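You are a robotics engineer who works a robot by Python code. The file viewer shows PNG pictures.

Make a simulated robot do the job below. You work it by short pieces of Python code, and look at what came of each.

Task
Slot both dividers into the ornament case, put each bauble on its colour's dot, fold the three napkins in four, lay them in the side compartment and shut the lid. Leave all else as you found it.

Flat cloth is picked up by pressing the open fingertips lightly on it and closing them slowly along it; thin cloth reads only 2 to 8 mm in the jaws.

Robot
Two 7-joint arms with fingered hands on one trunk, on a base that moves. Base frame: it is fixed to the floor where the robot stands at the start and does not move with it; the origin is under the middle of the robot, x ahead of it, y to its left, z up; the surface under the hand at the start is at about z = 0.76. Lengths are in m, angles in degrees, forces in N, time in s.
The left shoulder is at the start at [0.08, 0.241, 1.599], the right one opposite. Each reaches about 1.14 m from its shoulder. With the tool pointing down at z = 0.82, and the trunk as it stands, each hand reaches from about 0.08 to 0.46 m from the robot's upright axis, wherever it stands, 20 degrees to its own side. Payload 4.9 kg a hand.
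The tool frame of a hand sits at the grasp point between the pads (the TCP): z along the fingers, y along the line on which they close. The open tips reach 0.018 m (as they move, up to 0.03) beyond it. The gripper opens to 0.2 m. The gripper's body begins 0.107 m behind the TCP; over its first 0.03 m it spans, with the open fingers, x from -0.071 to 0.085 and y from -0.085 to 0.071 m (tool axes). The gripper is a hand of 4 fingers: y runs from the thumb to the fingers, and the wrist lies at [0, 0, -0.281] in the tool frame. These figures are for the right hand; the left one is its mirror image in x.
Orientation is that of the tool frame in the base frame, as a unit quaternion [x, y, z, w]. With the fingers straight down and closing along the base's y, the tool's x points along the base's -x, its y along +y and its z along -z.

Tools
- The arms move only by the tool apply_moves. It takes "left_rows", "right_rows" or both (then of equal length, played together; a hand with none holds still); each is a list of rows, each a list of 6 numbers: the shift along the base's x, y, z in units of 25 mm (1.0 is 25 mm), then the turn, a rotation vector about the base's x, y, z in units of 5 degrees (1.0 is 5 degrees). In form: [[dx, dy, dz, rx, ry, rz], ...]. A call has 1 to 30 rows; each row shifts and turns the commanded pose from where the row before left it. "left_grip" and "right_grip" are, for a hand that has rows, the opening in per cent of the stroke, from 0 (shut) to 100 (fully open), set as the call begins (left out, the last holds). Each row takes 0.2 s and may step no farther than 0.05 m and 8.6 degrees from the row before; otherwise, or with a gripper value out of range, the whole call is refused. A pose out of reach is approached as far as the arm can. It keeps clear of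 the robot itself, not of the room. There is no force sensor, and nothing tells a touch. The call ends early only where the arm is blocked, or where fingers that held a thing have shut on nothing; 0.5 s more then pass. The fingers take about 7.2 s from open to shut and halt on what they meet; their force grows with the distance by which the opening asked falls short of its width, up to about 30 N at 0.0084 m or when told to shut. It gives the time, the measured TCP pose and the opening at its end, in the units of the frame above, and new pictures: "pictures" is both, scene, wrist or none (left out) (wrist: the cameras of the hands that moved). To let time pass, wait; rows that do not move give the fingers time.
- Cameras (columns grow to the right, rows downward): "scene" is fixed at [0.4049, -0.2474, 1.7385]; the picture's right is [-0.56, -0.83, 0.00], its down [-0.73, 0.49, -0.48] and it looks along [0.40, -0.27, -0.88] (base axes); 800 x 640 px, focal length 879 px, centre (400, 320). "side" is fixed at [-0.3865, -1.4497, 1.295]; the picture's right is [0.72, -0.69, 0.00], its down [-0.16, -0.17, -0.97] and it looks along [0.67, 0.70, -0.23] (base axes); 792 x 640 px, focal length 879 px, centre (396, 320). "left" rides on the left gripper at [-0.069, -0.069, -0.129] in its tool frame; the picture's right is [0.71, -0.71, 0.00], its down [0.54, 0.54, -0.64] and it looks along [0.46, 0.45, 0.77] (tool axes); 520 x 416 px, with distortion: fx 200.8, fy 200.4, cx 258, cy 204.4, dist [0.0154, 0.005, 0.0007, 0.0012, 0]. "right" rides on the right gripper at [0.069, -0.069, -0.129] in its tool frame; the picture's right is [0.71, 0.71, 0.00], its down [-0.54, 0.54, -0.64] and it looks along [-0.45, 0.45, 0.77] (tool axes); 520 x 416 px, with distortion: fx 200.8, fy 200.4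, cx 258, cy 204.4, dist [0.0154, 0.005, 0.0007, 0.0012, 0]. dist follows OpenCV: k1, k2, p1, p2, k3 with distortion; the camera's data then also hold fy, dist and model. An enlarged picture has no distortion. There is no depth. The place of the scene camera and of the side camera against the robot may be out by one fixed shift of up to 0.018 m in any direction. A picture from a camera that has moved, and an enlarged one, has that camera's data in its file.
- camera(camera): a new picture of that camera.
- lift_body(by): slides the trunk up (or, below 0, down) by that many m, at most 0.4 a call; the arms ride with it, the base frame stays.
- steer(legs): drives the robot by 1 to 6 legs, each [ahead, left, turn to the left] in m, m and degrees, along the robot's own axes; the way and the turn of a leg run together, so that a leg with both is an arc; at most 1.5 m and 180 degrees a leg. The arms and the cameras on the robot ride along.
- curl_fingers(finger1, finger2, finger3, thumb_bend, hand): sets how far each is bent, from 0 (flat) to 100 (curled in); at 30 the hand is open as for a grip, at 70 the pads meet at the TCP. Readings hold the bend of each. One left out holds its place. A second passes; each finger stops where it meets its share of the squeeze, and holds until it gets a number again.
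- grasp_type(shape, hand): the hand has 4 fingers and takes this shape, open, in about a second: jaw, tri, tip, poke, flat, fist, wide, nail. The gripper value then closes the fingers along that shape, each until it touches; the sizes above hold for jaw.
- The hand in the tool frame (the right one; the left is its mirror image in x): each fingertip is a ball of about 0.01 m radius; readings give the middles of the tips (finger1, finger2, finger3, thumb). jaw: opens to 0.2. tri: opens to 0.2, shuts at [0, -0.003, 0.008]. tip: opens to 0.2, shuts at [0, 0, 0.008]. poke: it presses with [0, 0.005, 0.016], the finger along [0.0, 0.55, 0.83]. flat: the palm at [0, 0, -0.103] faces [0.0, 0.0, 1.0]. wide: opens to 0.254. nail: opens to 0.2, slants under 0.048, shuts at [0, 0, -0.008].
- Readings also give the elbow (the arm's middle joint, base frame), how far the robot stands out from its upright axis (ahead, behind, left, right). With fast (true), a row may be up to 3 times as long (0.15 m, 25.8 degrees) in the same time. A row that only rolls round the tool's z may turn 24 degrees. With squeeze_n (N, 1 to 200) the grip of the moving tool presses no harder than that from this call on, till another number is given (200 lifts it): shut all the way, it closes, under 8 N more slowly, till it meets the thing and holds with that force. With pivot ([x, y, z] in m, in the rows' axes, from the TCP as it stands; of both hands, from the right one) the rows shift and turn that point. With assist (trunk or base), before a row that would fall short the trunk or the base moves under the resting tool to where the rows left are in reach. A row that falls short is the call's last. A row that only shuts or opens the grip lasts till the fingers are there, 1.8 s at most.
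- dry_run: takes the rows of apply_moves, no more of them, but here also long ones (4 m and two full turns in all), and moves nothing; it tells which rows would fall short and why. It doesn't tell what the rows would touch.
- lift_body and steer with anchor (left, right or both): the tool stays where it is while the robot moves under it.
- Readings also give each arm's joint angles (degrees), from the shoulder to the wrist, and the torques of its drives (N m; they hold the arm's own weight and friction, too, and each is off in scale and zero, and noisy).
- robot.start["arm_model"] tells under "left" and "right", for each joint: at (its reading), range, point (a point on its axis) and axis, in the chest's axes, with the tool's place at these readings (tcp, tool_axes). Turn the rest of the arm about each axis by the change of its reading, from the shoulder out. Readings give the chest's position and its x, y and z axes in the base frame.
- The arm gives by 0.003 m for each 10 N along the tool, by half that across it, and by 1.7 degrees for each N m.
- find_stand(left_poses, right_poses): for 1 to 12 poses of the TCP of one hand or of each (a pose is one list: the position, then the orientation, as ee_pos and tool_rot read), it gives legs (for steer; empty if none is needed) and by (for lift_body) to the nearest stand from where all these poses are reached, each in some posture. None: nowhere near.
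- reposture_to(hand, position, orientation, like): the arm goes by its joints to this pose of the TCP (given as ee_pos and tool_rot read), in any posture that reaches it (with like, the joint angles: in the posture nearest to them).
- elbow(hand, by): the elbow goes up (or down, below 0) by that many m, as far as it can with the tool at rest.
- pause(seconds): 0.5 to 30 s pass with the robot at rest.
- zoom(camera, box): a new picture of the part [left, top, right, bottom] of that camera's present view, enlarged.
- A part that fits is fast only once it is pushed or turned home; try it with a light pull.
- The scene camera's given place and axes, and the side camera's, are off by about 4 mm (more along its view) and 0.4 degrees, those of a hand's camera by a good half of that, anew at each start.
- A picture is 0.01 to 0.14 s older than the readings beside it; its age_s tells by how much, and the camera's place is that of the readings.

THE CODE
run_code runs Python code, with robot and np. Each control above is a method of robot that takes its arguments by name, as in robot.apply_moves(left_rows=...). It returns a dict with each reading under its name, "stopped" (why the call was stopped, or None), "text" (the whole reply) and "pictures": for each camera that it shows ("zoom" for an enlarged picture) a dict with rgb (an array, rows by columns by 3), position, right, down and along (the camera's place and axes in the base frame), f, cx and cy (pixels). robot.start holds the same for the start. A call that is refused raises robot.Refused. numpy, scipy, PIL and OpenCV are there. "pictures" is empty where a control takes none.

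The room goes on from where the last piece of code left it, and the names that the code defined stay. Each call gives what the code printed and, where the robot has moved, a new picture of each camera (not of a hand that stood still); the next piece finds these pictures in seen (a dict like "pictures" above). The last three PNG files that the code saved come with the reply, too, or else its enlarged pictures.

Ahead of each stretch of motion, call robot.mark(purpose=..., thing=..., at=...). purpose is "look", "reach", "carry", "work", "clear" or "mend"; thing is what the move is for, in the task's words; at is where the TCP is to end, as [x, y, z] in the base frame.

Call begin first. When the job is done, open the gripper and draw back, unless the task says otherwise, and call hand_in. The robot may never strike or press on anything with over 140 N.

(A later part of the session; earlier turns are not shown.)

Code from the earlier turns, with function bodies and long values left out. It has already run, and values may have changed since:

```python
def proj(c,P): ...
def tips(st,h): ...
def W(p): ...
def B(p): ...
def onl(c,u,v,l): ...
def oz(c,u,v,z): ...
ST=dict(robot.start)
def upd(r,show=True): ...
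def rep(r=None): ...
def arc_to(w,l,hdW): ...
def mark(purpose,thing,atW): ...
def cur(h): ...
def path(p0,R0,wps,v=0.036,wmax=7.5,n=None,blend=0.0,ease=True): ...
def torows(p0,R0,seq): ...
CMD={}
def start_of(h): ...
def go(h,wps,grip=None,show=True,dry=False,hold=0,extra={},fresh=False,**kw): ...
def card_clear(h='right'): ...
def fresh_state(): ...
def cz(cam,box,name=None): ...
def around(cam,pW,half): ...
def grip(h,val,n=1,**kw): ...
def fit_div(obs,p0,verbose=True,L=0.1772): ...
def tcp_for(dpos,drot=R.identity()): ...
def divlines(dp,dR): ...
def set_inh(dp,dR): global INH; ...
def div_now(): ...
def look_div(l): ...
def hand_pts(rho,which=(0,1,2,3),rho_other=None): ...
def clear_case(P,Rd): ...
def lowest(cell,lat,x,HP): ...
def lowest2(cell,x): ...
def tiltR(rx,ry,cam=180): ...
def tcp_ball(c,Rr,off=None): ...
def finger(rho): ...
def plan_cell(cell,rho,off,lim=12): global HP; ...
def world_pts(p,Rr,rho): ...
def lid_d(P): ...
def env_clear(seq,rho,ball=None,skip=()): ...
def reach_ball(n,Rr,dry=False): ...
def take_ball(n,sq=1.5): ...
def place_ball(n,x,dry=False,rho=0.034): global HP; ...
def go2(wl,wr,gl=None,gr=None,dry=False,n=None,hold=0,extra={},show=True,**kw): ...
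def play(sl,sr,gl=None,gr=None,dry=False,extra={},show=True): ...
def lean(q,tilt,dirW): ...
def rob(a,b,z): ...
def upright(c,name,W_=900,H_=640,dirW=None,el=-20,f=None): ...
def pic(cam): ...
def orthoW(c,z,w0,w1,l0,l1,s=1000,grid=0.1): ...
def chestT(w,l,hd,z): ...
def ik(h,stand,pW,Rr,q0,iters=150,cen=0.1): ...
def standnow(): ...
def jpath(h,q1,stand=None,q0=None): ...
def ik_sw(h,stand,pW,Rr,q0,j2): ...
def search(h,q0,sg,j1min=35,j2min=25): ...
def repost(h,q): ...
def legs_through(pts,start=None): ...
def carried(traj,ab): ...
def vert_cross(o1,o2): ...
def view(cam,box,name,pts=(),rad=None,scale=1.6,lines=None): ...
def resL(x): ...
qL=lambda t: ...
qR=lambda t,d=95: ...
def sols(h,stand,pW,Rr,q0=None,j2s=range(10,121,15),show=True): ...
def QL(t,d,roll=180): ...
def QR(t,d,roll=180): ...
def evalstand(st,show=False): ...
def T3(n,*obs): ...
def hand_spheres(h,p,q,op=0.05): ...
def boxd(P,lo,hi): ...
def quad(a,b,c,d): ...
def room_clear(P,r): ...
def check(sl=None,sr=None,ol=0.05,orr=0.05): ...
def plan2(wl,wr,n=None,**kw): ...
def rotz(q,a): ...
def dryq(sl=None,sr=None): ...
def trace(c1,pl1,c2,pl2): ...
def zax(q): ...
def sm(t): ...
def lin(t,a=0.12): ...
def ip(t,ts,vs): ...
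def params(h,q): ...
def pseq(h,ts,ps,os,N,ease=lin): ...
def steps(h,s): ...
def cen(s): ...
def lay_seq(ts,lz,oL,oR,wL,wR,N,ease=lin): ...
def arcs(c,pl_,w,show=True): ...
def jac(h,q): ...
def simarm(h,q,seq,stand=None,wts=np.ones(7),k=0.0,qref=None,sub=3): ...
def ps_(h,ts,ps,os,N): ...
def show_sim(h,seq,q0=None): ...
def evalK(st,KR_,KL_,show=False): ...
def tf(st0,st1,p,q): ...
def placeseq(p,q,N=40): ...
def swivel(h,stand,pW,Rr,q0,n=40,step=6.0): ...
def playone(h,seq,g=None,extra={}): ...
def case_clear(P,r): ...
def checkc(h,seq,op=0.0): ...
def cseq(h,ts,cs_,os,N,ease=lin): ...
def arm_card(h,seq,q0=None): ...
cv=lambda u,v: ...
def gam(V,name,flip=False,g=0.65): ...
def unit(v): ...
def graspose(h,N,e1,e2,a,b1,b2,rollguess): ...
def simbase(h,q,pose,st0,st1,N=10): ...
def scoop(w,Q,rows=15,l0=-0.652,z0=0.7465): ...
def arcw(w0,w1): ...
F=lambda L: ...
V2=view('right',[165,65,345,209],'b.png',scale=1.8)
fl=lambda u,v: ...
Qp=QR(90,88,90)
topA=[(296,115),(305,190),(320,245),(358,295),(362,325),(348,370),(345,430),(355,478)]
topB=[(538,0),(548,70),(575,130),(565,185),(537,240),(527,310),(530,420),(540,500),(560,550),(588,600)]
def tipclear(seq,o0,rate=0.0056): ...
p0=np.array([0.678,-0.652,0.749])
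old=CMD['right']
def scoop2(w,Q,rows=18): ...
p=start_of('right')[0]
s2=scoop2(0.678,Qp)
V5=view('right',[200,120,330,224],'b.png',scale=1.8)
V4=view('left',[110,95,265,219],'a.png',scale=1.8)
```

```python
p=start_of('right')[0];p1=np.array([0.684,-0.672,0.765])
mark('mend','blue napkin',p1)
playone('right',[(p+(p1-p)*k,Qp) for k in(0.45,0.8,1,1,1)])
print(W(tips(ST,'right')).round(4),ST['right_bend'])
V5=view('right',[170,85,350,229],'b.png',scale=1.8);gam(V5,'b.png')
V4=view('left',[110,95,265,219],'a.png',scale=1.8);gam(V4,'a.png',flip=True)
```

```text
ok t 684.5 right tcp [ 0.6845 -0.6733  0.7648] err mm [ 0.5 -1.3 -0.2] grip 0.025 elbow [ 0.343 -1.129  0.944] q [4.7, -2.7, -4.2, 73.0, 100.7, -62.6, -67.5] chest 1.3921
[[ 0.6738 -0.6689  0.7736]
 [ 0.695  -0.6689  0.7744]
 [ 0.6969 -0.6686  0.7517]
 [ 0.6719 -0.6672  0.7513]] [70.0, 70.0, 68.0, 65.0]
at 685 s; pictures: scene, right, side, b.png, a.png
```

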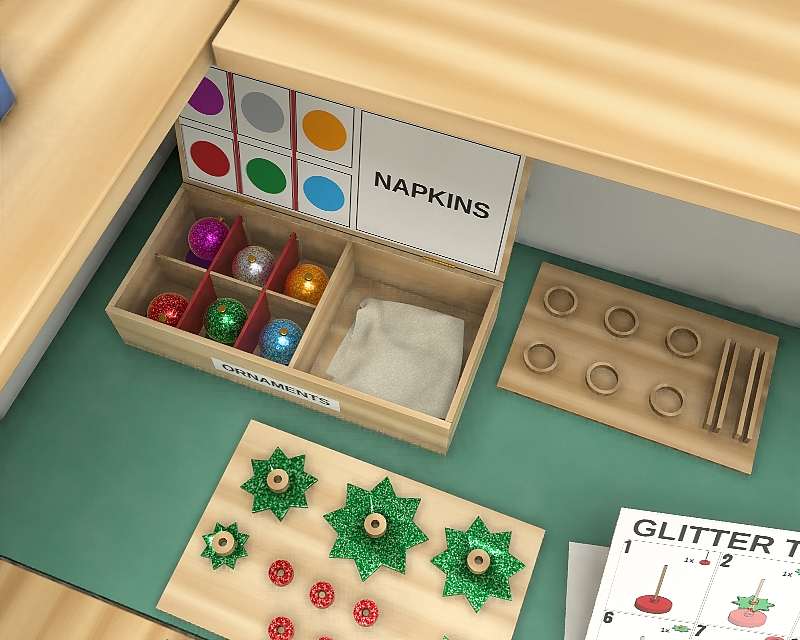

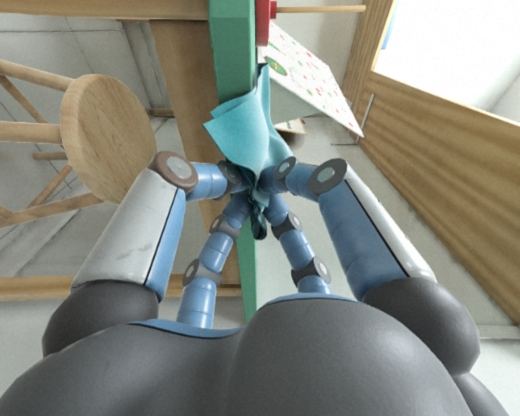

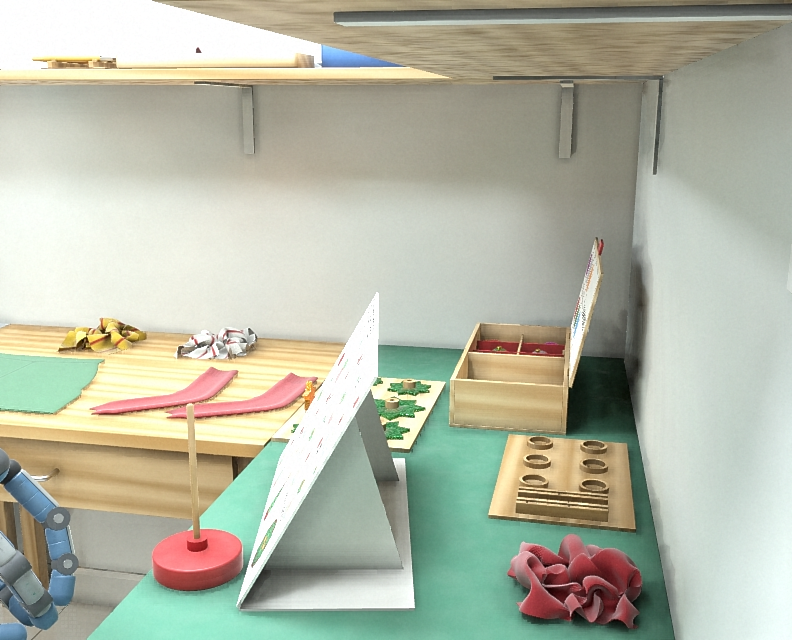

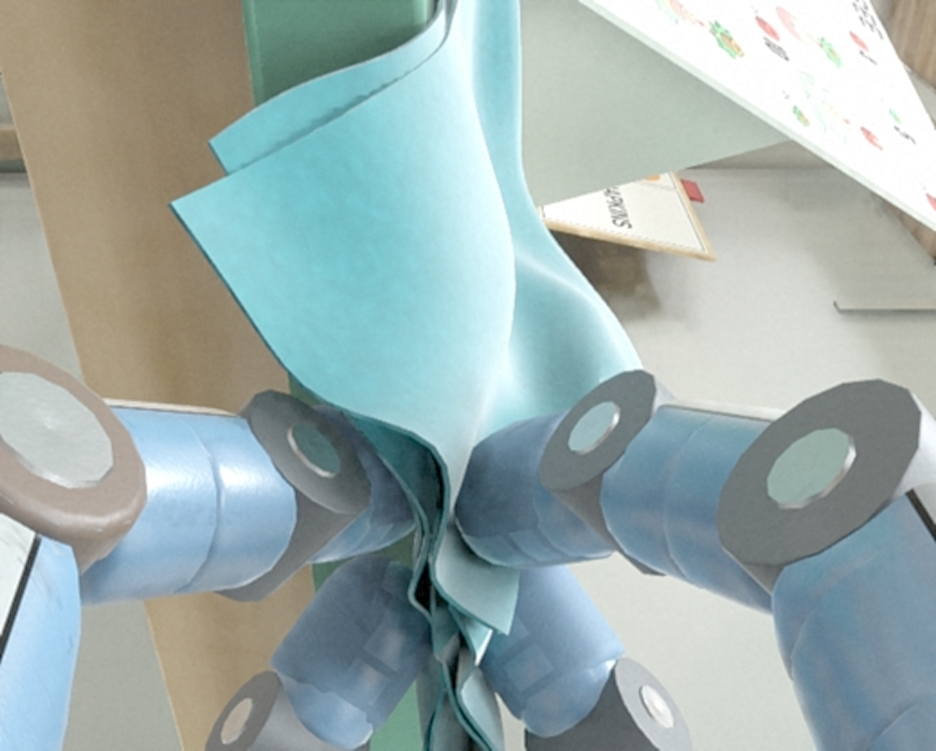

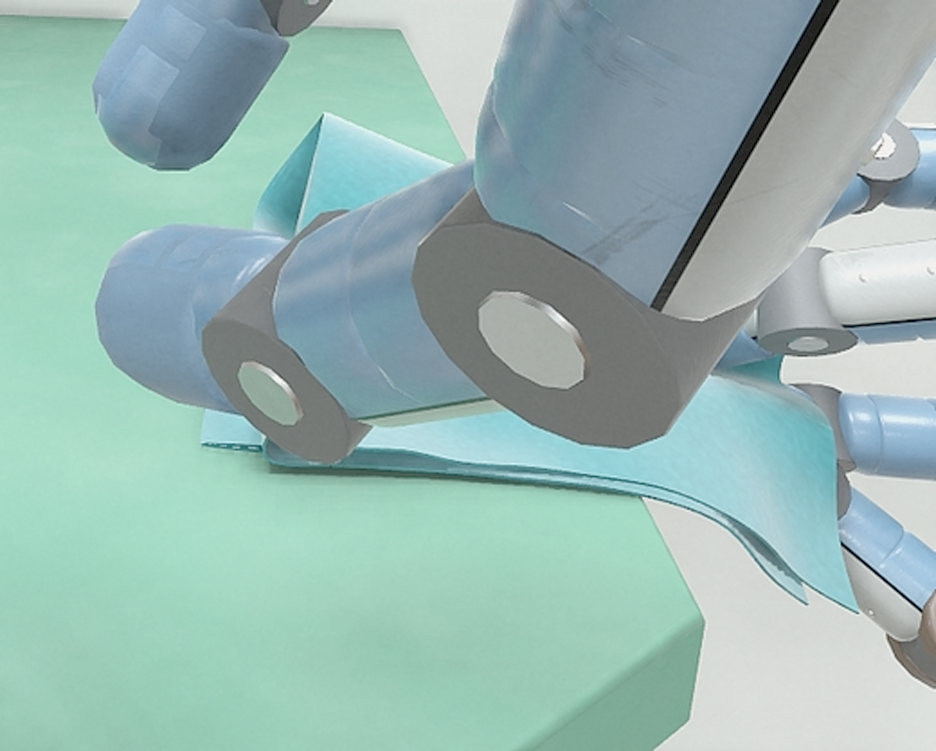

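```python
print('bottom fold corner',oz(V4,*fl(202,443),0.763).round(3),'top fold corner',oz(V4,*fl(268,455),0.768).round(3))
T3('top hem',(V4,*fl(857,612)),(V5,170,206));T3('2nd hem',(V4,*fl(806,603)),(V5,209,146))
print('peak',[onl(V4,*fl(323,113),l).round(3) for l in(-0.55,-0.56)])
V6=view('right',[225,160,305,250],'b.png',scale=1.6);gam(V6,'b.png')
```

```text
bottom fold corner [ 0.613 -0.548  0.763] top fold corner [ 0.603 -0.562  0.768]
top hem [ 0.6223 -0.688   0.7336] [1.2 1.2] d from L 0.225 R 0.071
2nd hem [ 0.6198 -0.6767  0.7361] [1.1 1.1] d from L 0.215 R 0.071
peak [array([ 0.309, -0.55 ,  0.923]), array([ 0.464, -0.56 ,  0.88 ])]
at 685 s; pictures: b.png
```

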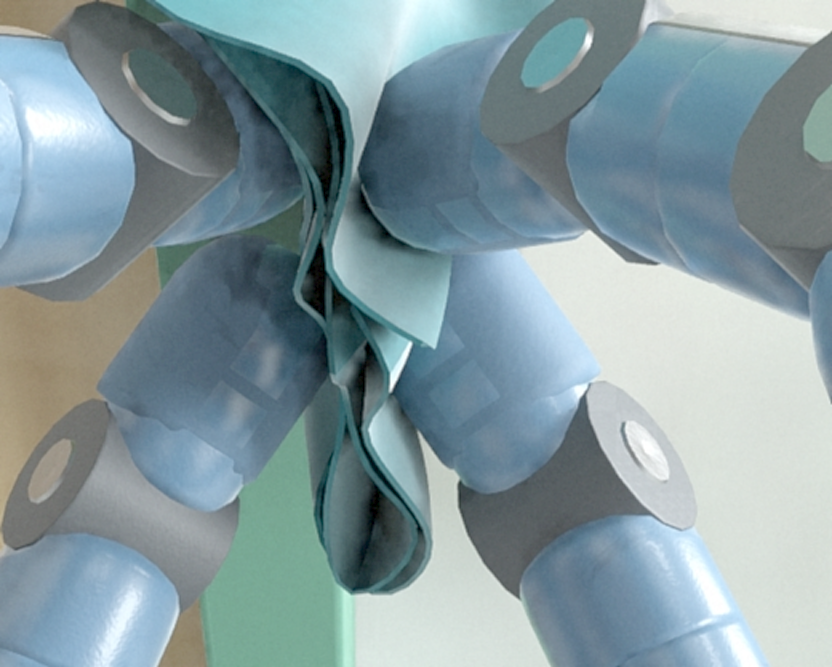

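```python
w=0.684
pr=rob(0.60,-0.20,0.98);print(pr)
sr=pseq('right',[0,0.16,0.45,0.72,1],[start_of('right')[0],(w,-0.668,0.80),(w,-0.648,0.88),(0.70,-0.70,0.95),pr],[(90,88,90),(86,88,90),(72,86,90),(56,72,90),(42,50,90)],20)
print(steps('right',sr));c=check(None,sr,0.028,0);ok=dryq(None,sr)
if ok:
    mark('carry','blue napkin',pr)
    playone('right',sr)
    L=pic('left');R_=pic('right')
```

```text
[ 0.762 -0.86   0.98 ]
(np.float64(0.041), np.float64(5.4))
clear: {'Ltable': (0.069, 19), 'Rtable': (0.012, 0)}
20 every row is in reach
ok t 689.1 right tcp [ 0.7622 -0.861   0.9806] err mm [ 0.2 -0.9  0.6] grip 0.0185 elbow [ 0.333 -1.137  0.943] q [6.1, -4.3, -0.9, 136.6, 17.8, -93.2, 25.4] chest 1.3921
at 690 s; pictures: scene, right, side
```

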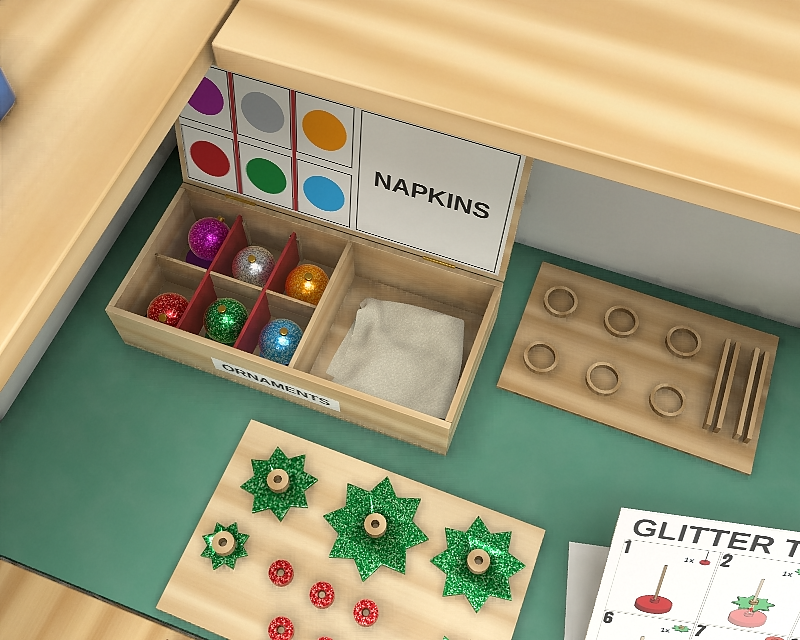

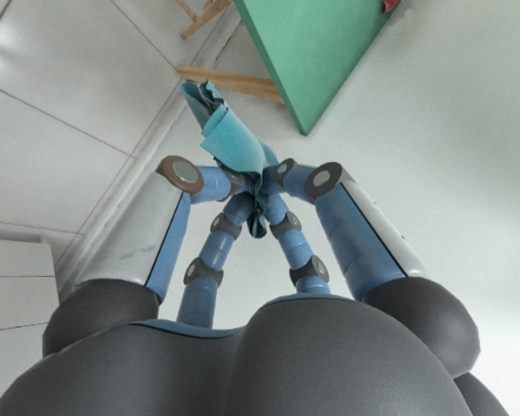

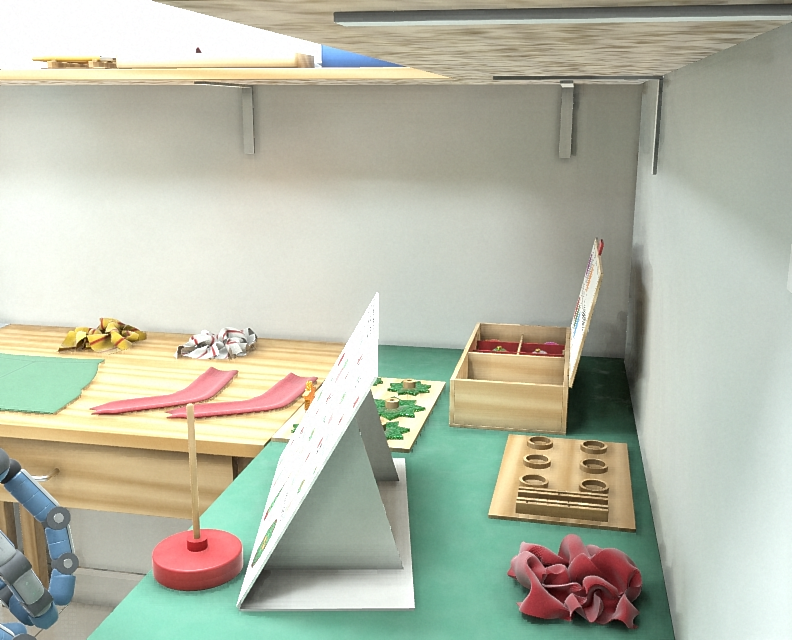

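```python
u=proj(L,B(np.array([0.775,-0.85,0.92]))).ravel();print(u)
V6=view('right',[160,60,330,196],'b.png',scale=1.6);gam(V6,'b.png')
x0=int(np.clip(u[0]-60,0,400));y0=int(np.clip(u[1]-48,0,320))
V7=view('left',[x0,y0,x0+120,y0+96],'a.png',scale=1.6);gam(V7,'a.png',flip=True)
```

```text
[ 34.955  265.9458]
at 690 s; pictures: b.png, a.png
```

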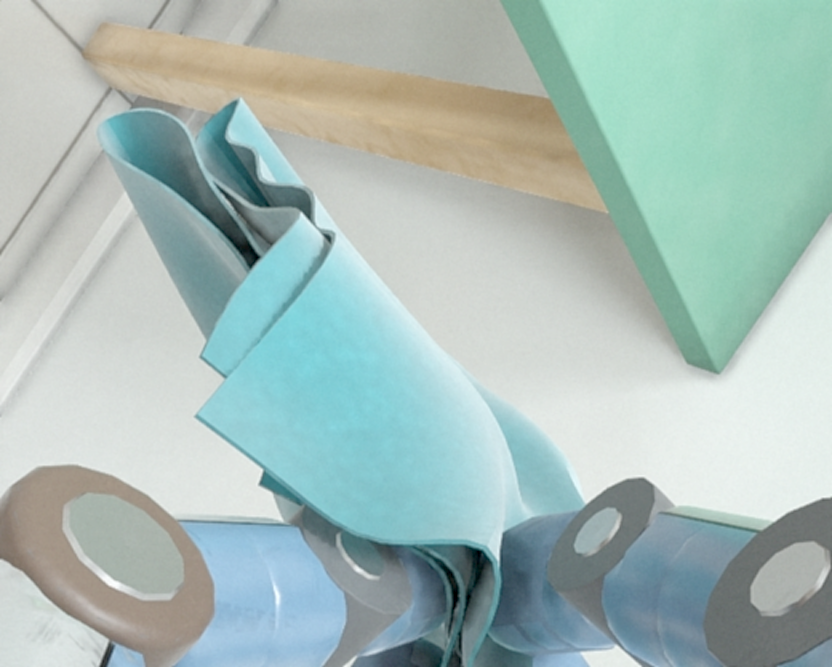

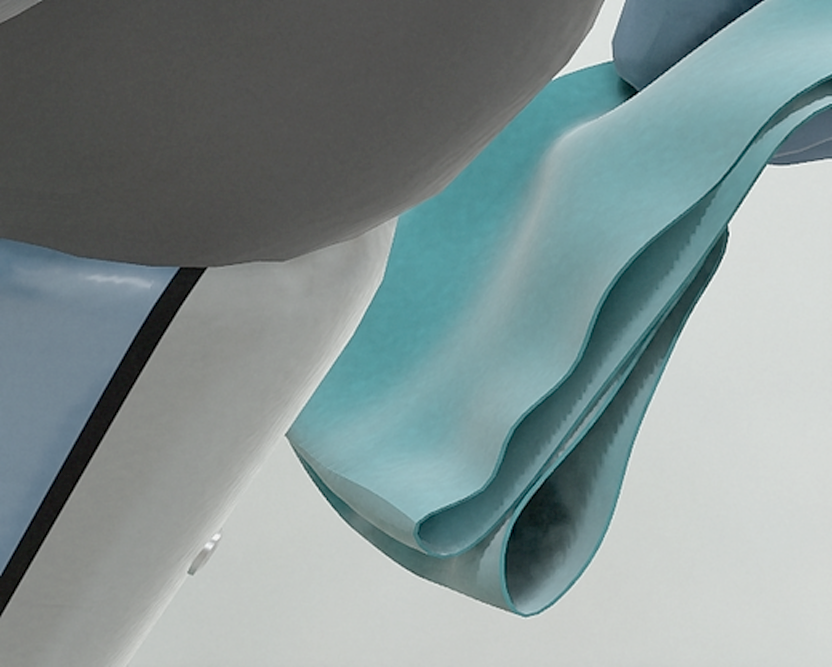

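```python
legs,traj=legs_through([(0.07,-0.42,58),(0.15,-0.05,63)])
st0=standnow()
print(st0,legs)
for t in traj:
    o=[]
    for h in('left','right'):
        p,q=cur(h);p2,q2=tf(st0,(t[0],t[1],t[2],st0[3]+0.15),p,q)
        S=hand_spheres(h,p2,q2,0.028);c=room_clear(*S)
        o.append((p2.round(3).tolist(),{k:round(float(v),3) for k,v in c.items() if v<0.1}))
    print(t.round(2),o)
```

```text
(np.float64(0.13817415165095445), np.float64(-0.9644356659806498), np.float64(27.93732866225195), 1.3921) [[0.3249158526302181, 0.44998949824521384, 30.06267133774805], [0.36154020163948974, 0.11260398851242442, 5.0]]
[ 0.14 -0.91 30.94] [([0.504, -0.454, 1.006], {}), ([0.762, -0.773, 1.131], {'shelf': 0.071})]
[ 0.15 -0.85 33.95] [([0.483, -0.38, 1.006], {}), ([0.757, -0.686, 1.131], {'shelf': 0.028})]
[ 0.15 -0.8  36.96] [([0.458, -0.307, 1.006], {'peg': 0.087}), ([0.748, -0.598, 1.131], {'shelf': 0.032})]
[ 0.15 -0.74 39.96] [([0.43, -0.236, 1.006], {}), ([0.734, -0.512, 1.131], {'shelf': 0.034})]
[ 0.14 -0.69 42.97] [([0.397, -0.167, 1.006], {}), ([0.716, -0.426, 1.131], {'shelf': 0.04})]
[ 0.13 -0.63 45.97] [([0.361, -0.099, 1.006], {}), ([0.693, -0.341, 1.131], {'shelf': 0.051})]
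[ 0.12 -0.58 48.98] [([0.322, -0.034, 1.006], {}), ([0.666, -0.258, 1.131], {'shelf': 0.068})]
[ 0.11 -0.52 51.99] [([0.279, 0.03, 1.006], {}), ([0.634, -0.176, 1.131], {'shelf': 0.091})]
[ 0.09 -0.47 54.99] [([0.233, 0.091, 1.006], {}), ([0.598, -0.096, 1.131], {})]
[ 0.07 -0.42 58.  ] [([0.183, 0.15, 1.006], {}), ([0.558, -0.018, 1.131], {})]
[ 0.08 -0.38 58.5 ] [([0.188, 0.187, 1.006], {}), ([0.564, 0.023, 1.131], {})]
[ 0.09 -0.35 59.  ] [([0.192, 0.225, 1.006], {}), ([0.57, 0.064, 1.131], {})]
[ 0.1  -0.31 59.5 ] [([0.196, 0.263, 1.006], {}), ([0.575, 0.105, 1.131], {})]
[ 0.11 -0.27 60.  ] [([0.199, 0.3, 1.006], {}), ([0.58, 0.146, 1.131], {})]
[ 0.11 -0.24 60.5 ] [([0.202, 0.338, 1.006], {}), ([0.584, 0.187, 1.131], {})]
[ 0.12 -0.2  61.  ] [([0.205, 0.376, 1.006], {}), ([0.588, 0.228, 1.131], {})]
[ 0.13 -0.16 61.5 ] [([0.208, 0.414, 1.006], {}), ([0.592, 0.27, 1.131], {})]
[ 0.14 -0.12 62.  ] [([0.21, 0.452, 1.006], {}), ([0.596, 0.311, 1.131], {})]
[ 0.14 -0.09 62.5 ] [([0.212, 0.49, 1.006], {}), ([0.599, 0.352, 1.131], {})]
[ 0.15 -0.05 63.  ] [([0.213, 0.527, 1.006], {}), ([0.601, 0.393, 1.131], {})]
at 690 s; pictures: none, as the robot has not moved
```

```python
legs,traj=legs_through([(0.05,-0.44,58),(0.15,-0.05,63)])
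mark('carry','blue napkin',(0.601,0.393,1.131))
r=upd(robot.lift_body(by=0.15),False);print(r['stopped'])
r=upd(robot.steer(legs=legs),False);print(r['stopped']);CMD.clear();rep()
print(params('right',cur('right')[1]))
```

```text
None
stopped in leg 2: the robot was blocked (the scanner: something stands in an arm's way); the commanded pose is now the measured one
t 701.6 base W [ 0.137 -0.131] hd 62.6 chest z 1.5418
left tcp [0.1989 0.4457 1.0066] grip 0.0275 elbow [-0.316  0.347  1.343] q [74.5, 67.1, -129.9, 131.3, 14.5, -59.9, 18.0]
right tcp [0.5861 0.3094 1.1302] grip 0.0177 elbow [ 0.388 -0.162  1.093] q [8.7, -4.2, -3.4, 136.5, 17.7, -93.3, 25.2]
(np.float64(41.97765244093268), np.float64(84.74602346026244), np.float64(89.79225028726252))
at 702 s; pictures: scene, right, left, side
```

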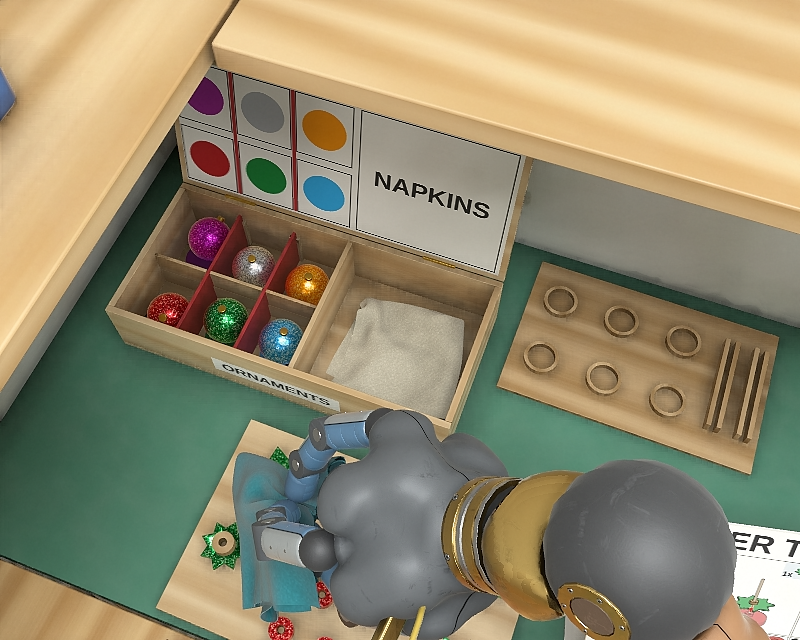

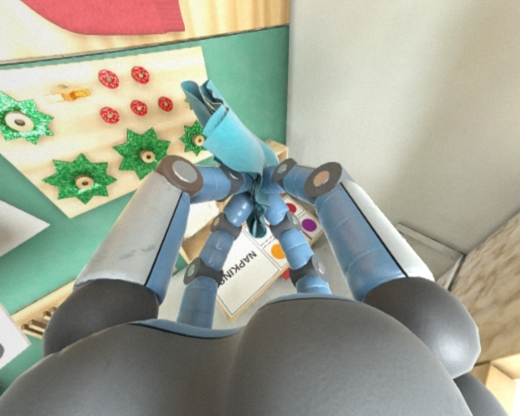

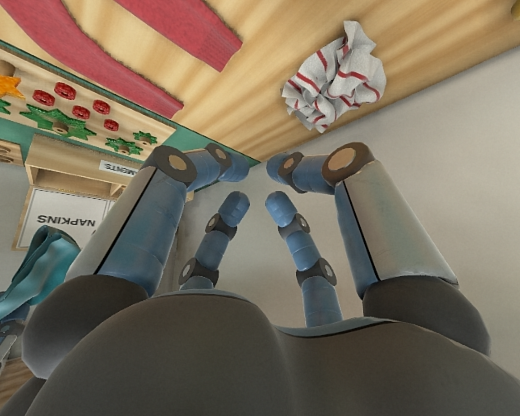

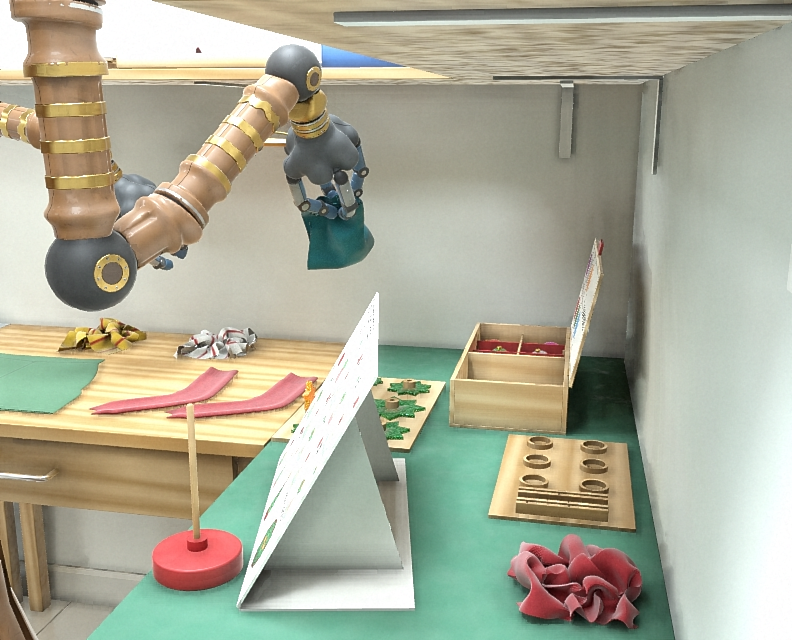

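```python
Sc=pic('scene');Sd=pic('side')
u=proj(Sd,B(cur('right')[0])).ravel();print(u)
V8=view('side',[285,165,405,285],'a.png',scale=1.2);gam(V8,'a.png')
V9=view('scene',[200,420,400,640],'b.png',scale=1.2);gam(V9,'b.png')
lc=0.347
sr=cseq('right',[0,0.4,0.68,0.85,1],[(0.77,0.365,1.04),(0.895,lc,0.99),(0.922,lc,0.933),(0.948,lc,0.896)],[(42,22,90),(38,0,90),(35,0,90),(35,0,90)],22)
print(steps('right',sr));checkc('right',sr);print(arm_card('right',sr));dryq(None,sr)
```

```text
[339.1482 203.6247]
(np.float64(0.028), np.float64(9.2))
case: {'back': (0.048, 21), 'lid': (0.03, 21)}
arm-card 0.096 arm-shelf 0.052
None
22 every row is in reach
at 702 s; pictures: scene, side, a.png, b.png
```

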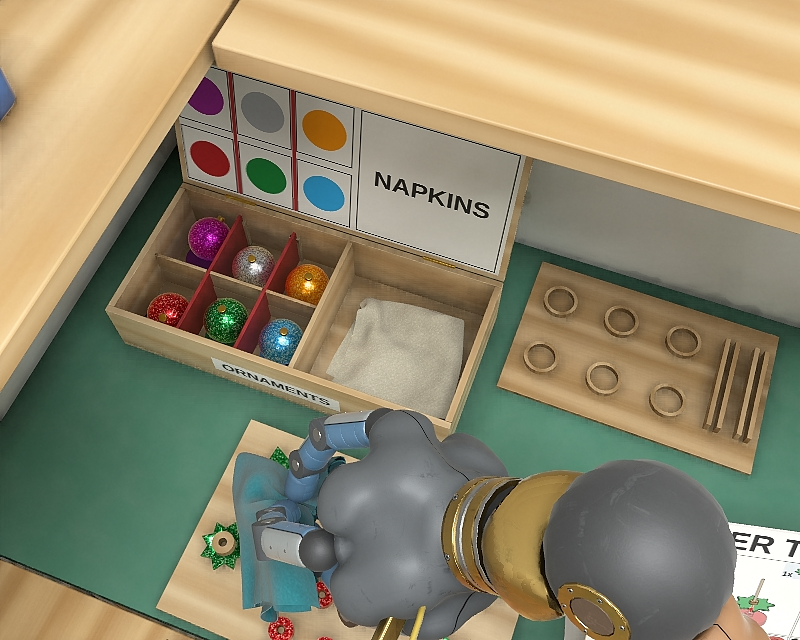

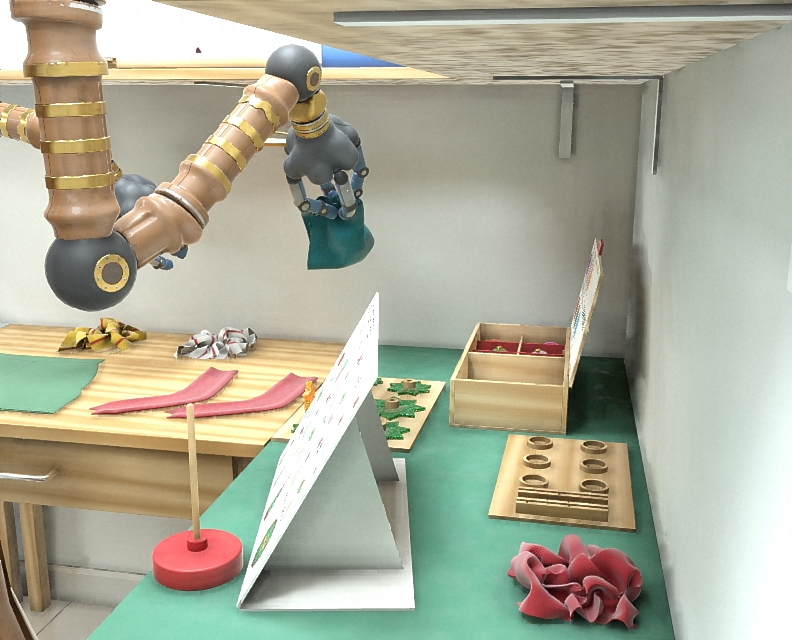

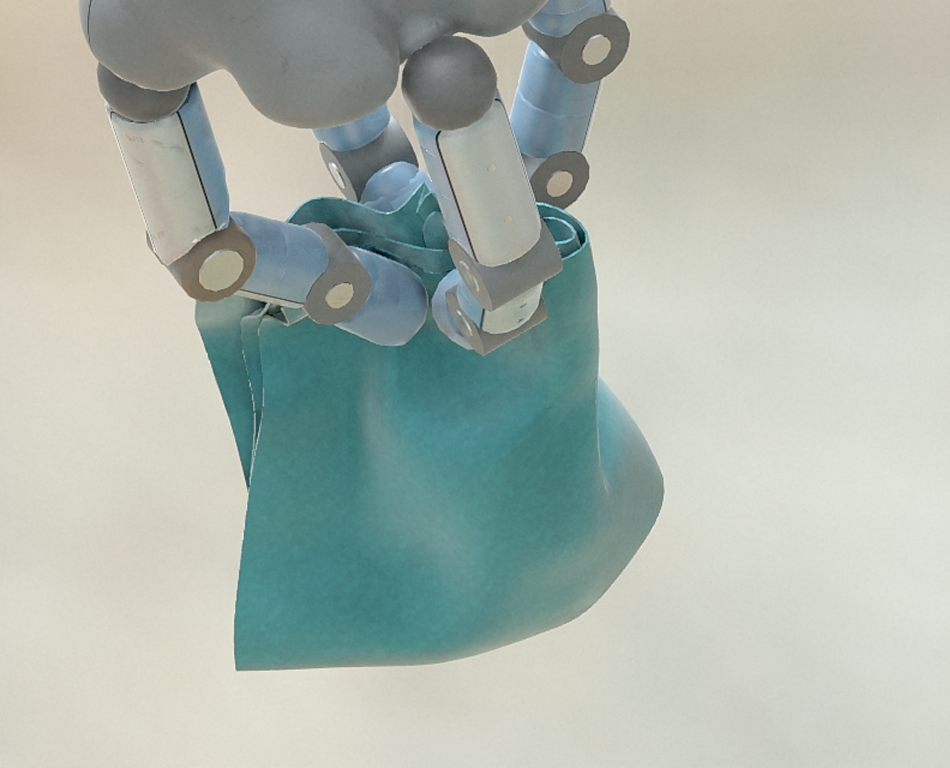

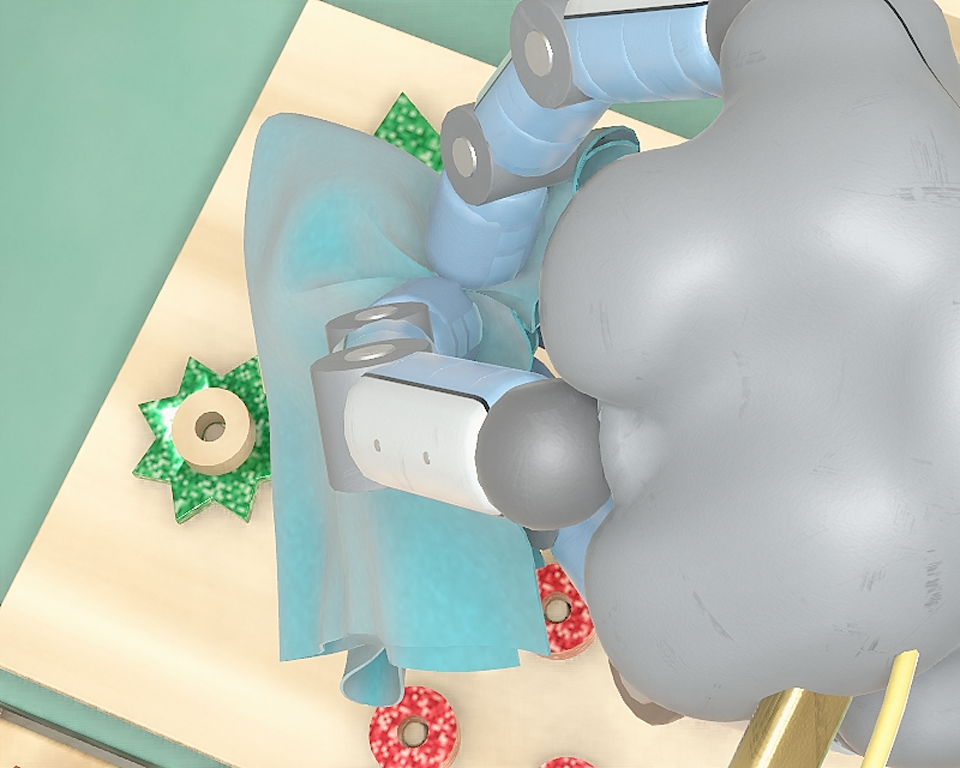

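```python
sr=cseq('right',[0,0.44,0.7,0.86,1],[(0.77,0.365,1.04),(0.895,lc,0.99),(0.922,lc,0.935),(0.946,lc,0.899)],[(42,22,90),(38,0,90),(35,0,90),(35,0,90)],23)
print(steps('right',sr))
mark('carry','blue napkin',(0.870,lc,0.826))
playone('right',sr)
V9=view('scene',[280,210,540,470],'b.png',scale=1.2);gam(V9,'b.png')
V6=view('right',[130,20,390,228],'a.png',scale=1.6);gam(V6,'a.png')
```

```text
(np.float64(0.029), np.float64(8.0))
ok t 706.5 right tcp [0.942  0.3467 0.9054] err mm [ 0.6 -0.3 -0.2] grip 0.0155 elbow [0.527 0.015 1.157] q [9.9, 25.8, 0.5, 67.2, -28.8, -71.9, 101.3] chest 1.5418
at 707 s; pictures: scene, right, side, b.png, a.png
```

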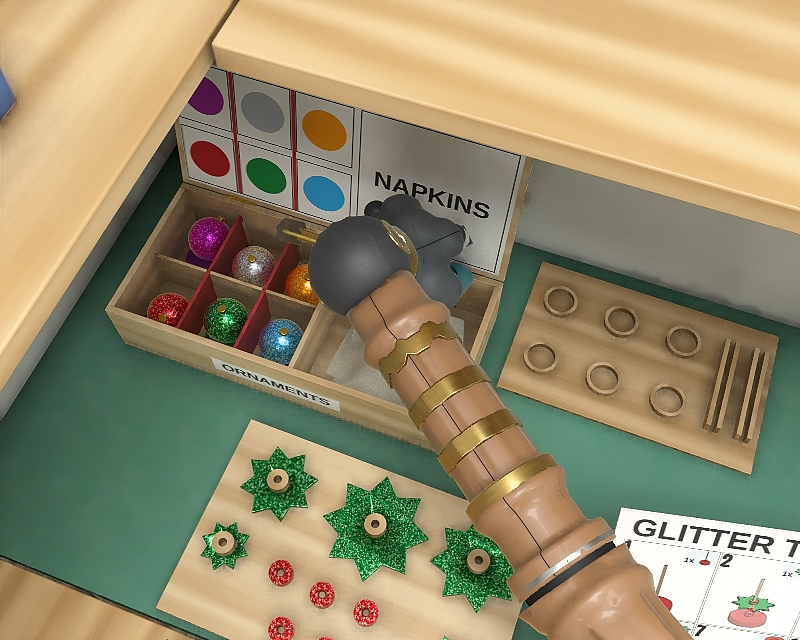

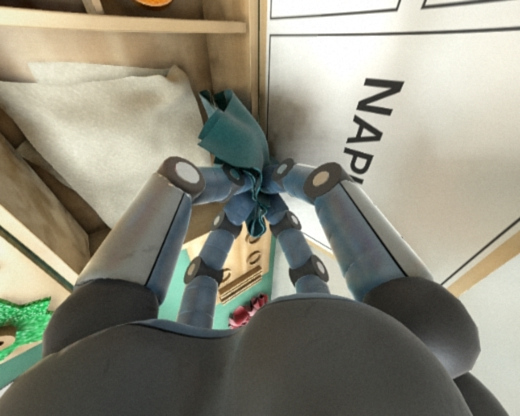

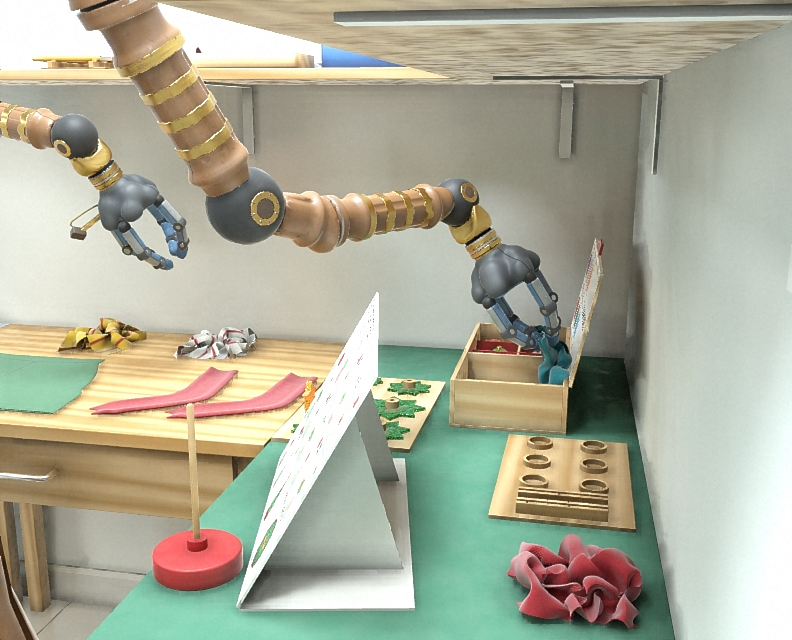

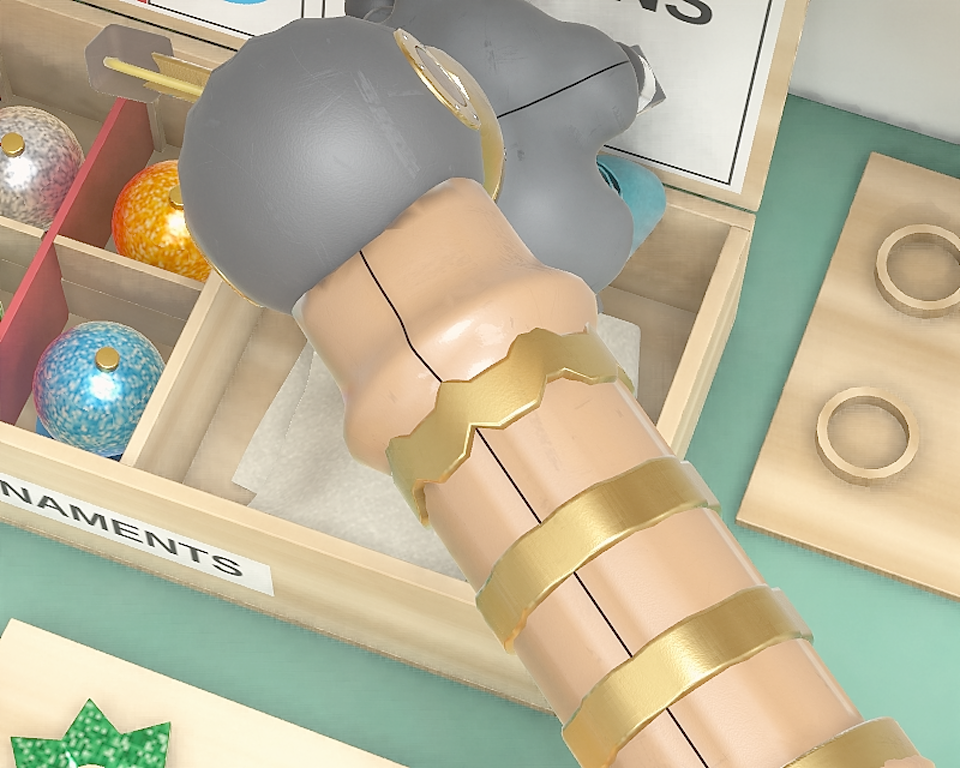

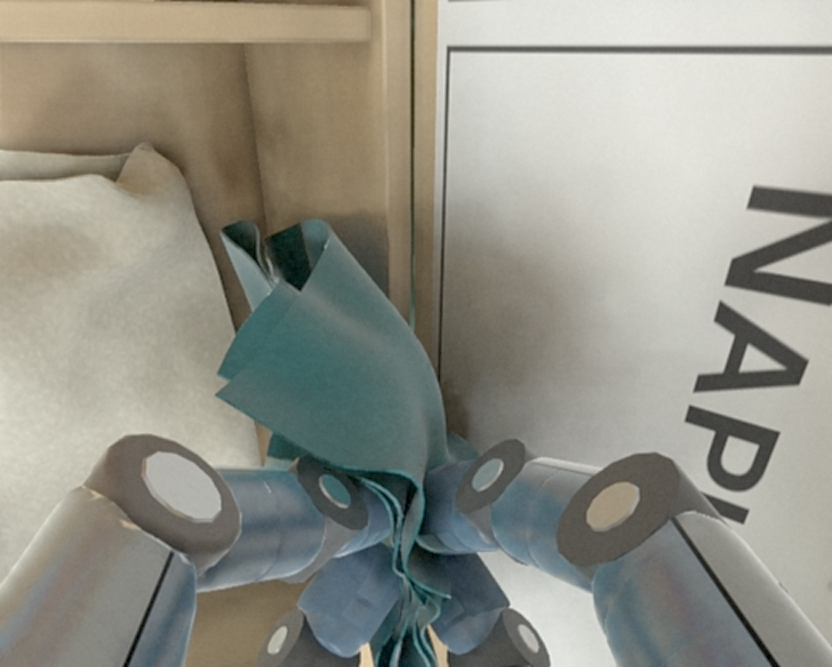

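```python
V8=view('side',[480,290,620,402],'a.png',scale=1.2);gam(V8,'a.png')
for uv in[(222,232),(310,222)]:print([oz(V6,*uv,z).round(3) for z in(0.78,0.79,0.80)])
for uv in[(145,143),(190,185),(260,460),(0,152),(0,180)]:print('cream',oz(V6,*uv,0.775).round(3))
```

```text
[array([0.956, 0.399, 0.78 ]), array([0.952, 0.401, 0.79 ]), array([0.948, 0.403, 0.8  ])]
[array([0.989, 0.398, 0.78 ]), array([0.983, 0.4  , 0.79 ]), array([0.978, 0.403, 0.8  ])]
cream [0.939 0.424 0.775]
cream [0.95  0.412 0.775]
cream [0.957 0.312 0.775]
cream [0.899 0.424 0.775]
cream [0.897 0.418 0.775]
at 707 s; pictures: a.png
```

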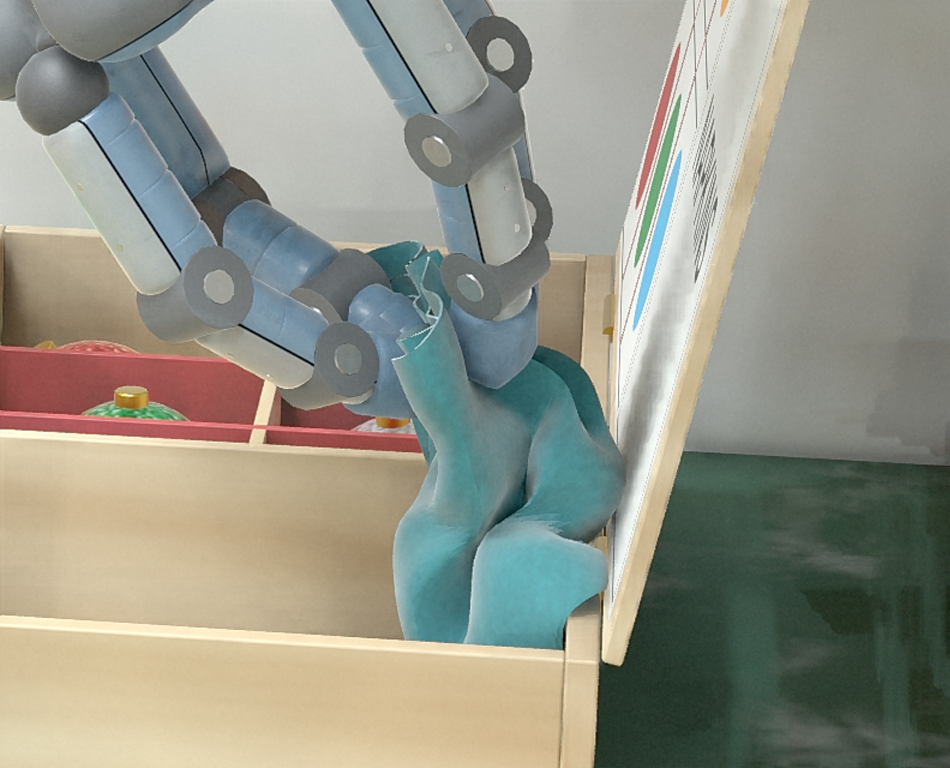

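```python
sr=cseq('right',[0,0.6,1],[(0.928,lc,0.901),(0.918,lc,0.893)],[(34,0,90),(34,0,90)],5)
checkc('right',sr)
playone('right',sr)
V8=view('side',[480,290,620,402],'a.png',scale=1.2);gam(V8,'a.png')
V6=view('right',[130,20,390,228],'b.png',scale=1.6);gam(V6,'b.png')
```

```text
case: {'lid': (0.038, 0)}
ok t 708.3 right tcp [0.9139 0.3468 0.8993] err mm [ 0.3 -0.2 -0.3] grip 0.0145 elbow [0.512 0.007 1.149] q [8.3, 23.6, 0.4, 70.1, -28.3, -73.8, 102.4] chest 1.5418
at 708 s; pictures: scene, right, side, a.png, b.png
```

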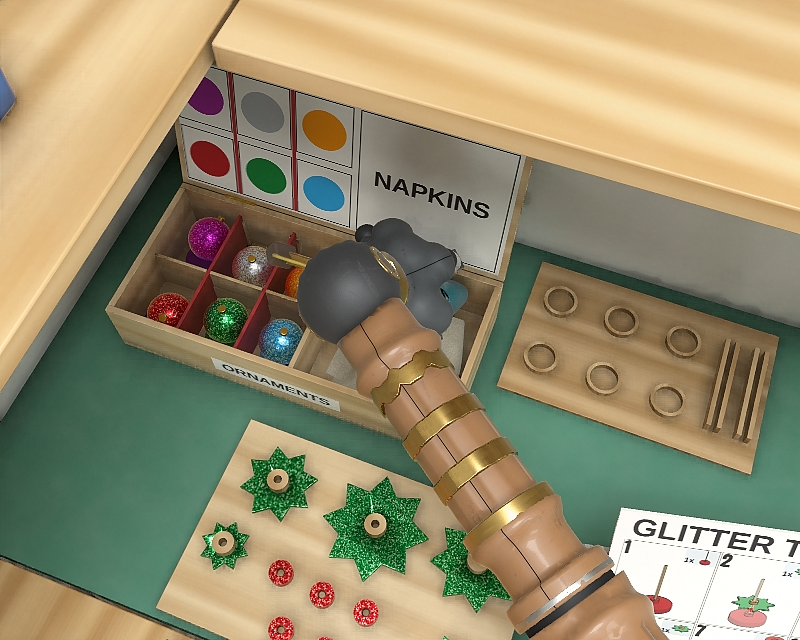

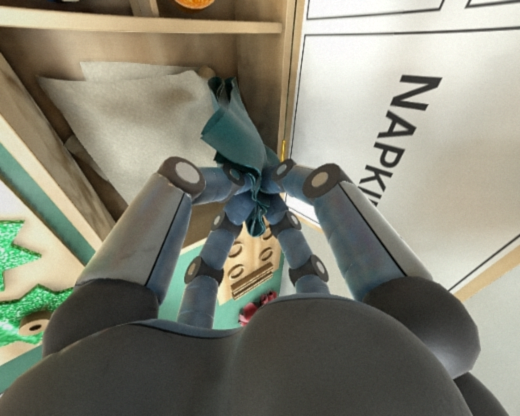

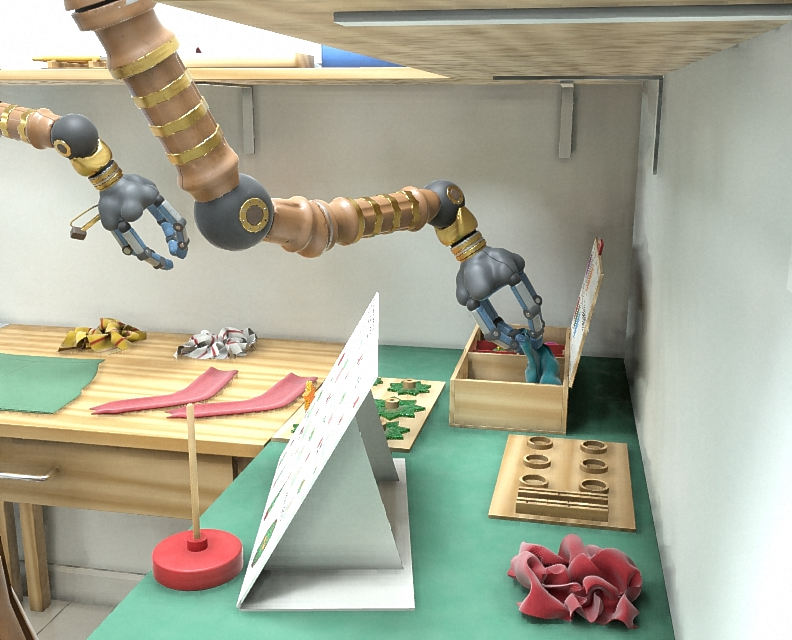

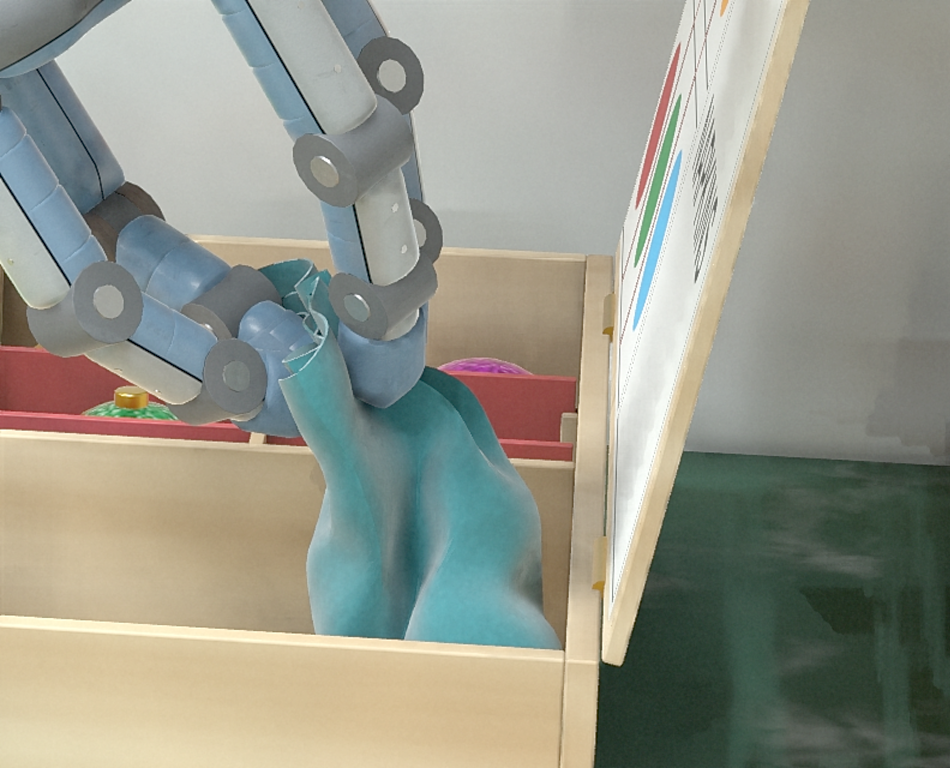

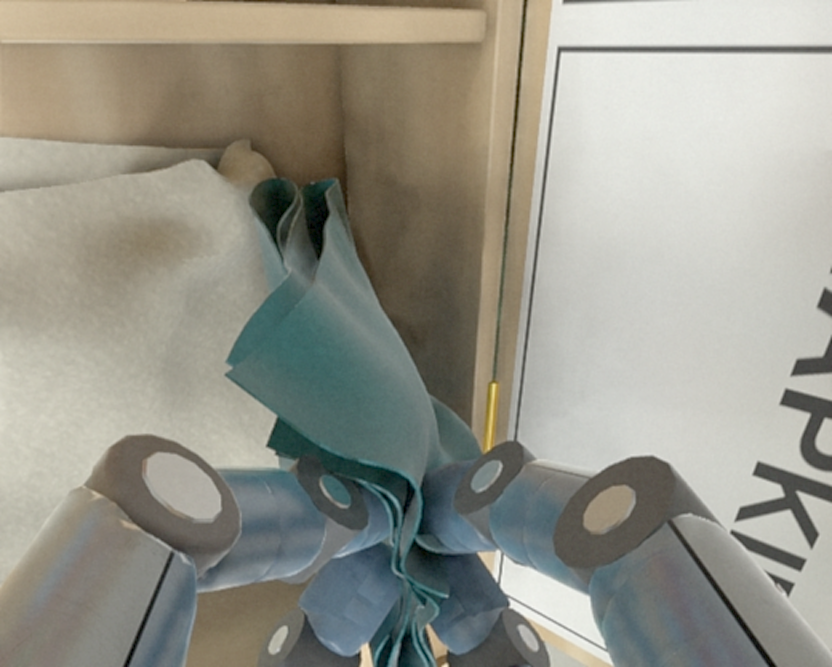

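```python
sr=cseq('right',[0,0.3,0.65,1],[(0.906,lc,0.871),(0.887,lc,0.843),(0.868,lc,0.817)],[(34,0,90),(31,0,90),(21,0,90)],10)
checkc('right',sr);checkc('right',sr[-1:],0.03);arm_card('right',sr);ok=dryq(None,sr)
```

```text
case: {'front': (0.005, 9), 'side': (0.03, 8), 'part': (0.049, 9), 'floor': (0.038, 9)}
case: {'front': (-0.001, 0), 'side': (0.023, 0), 'part': (0.043, 0), 'floor': (0.035, 0)}
arm-card 0.088 arm-shelf 0.132
10 every row is in reach
at 708 s; pictures: scene, side
```

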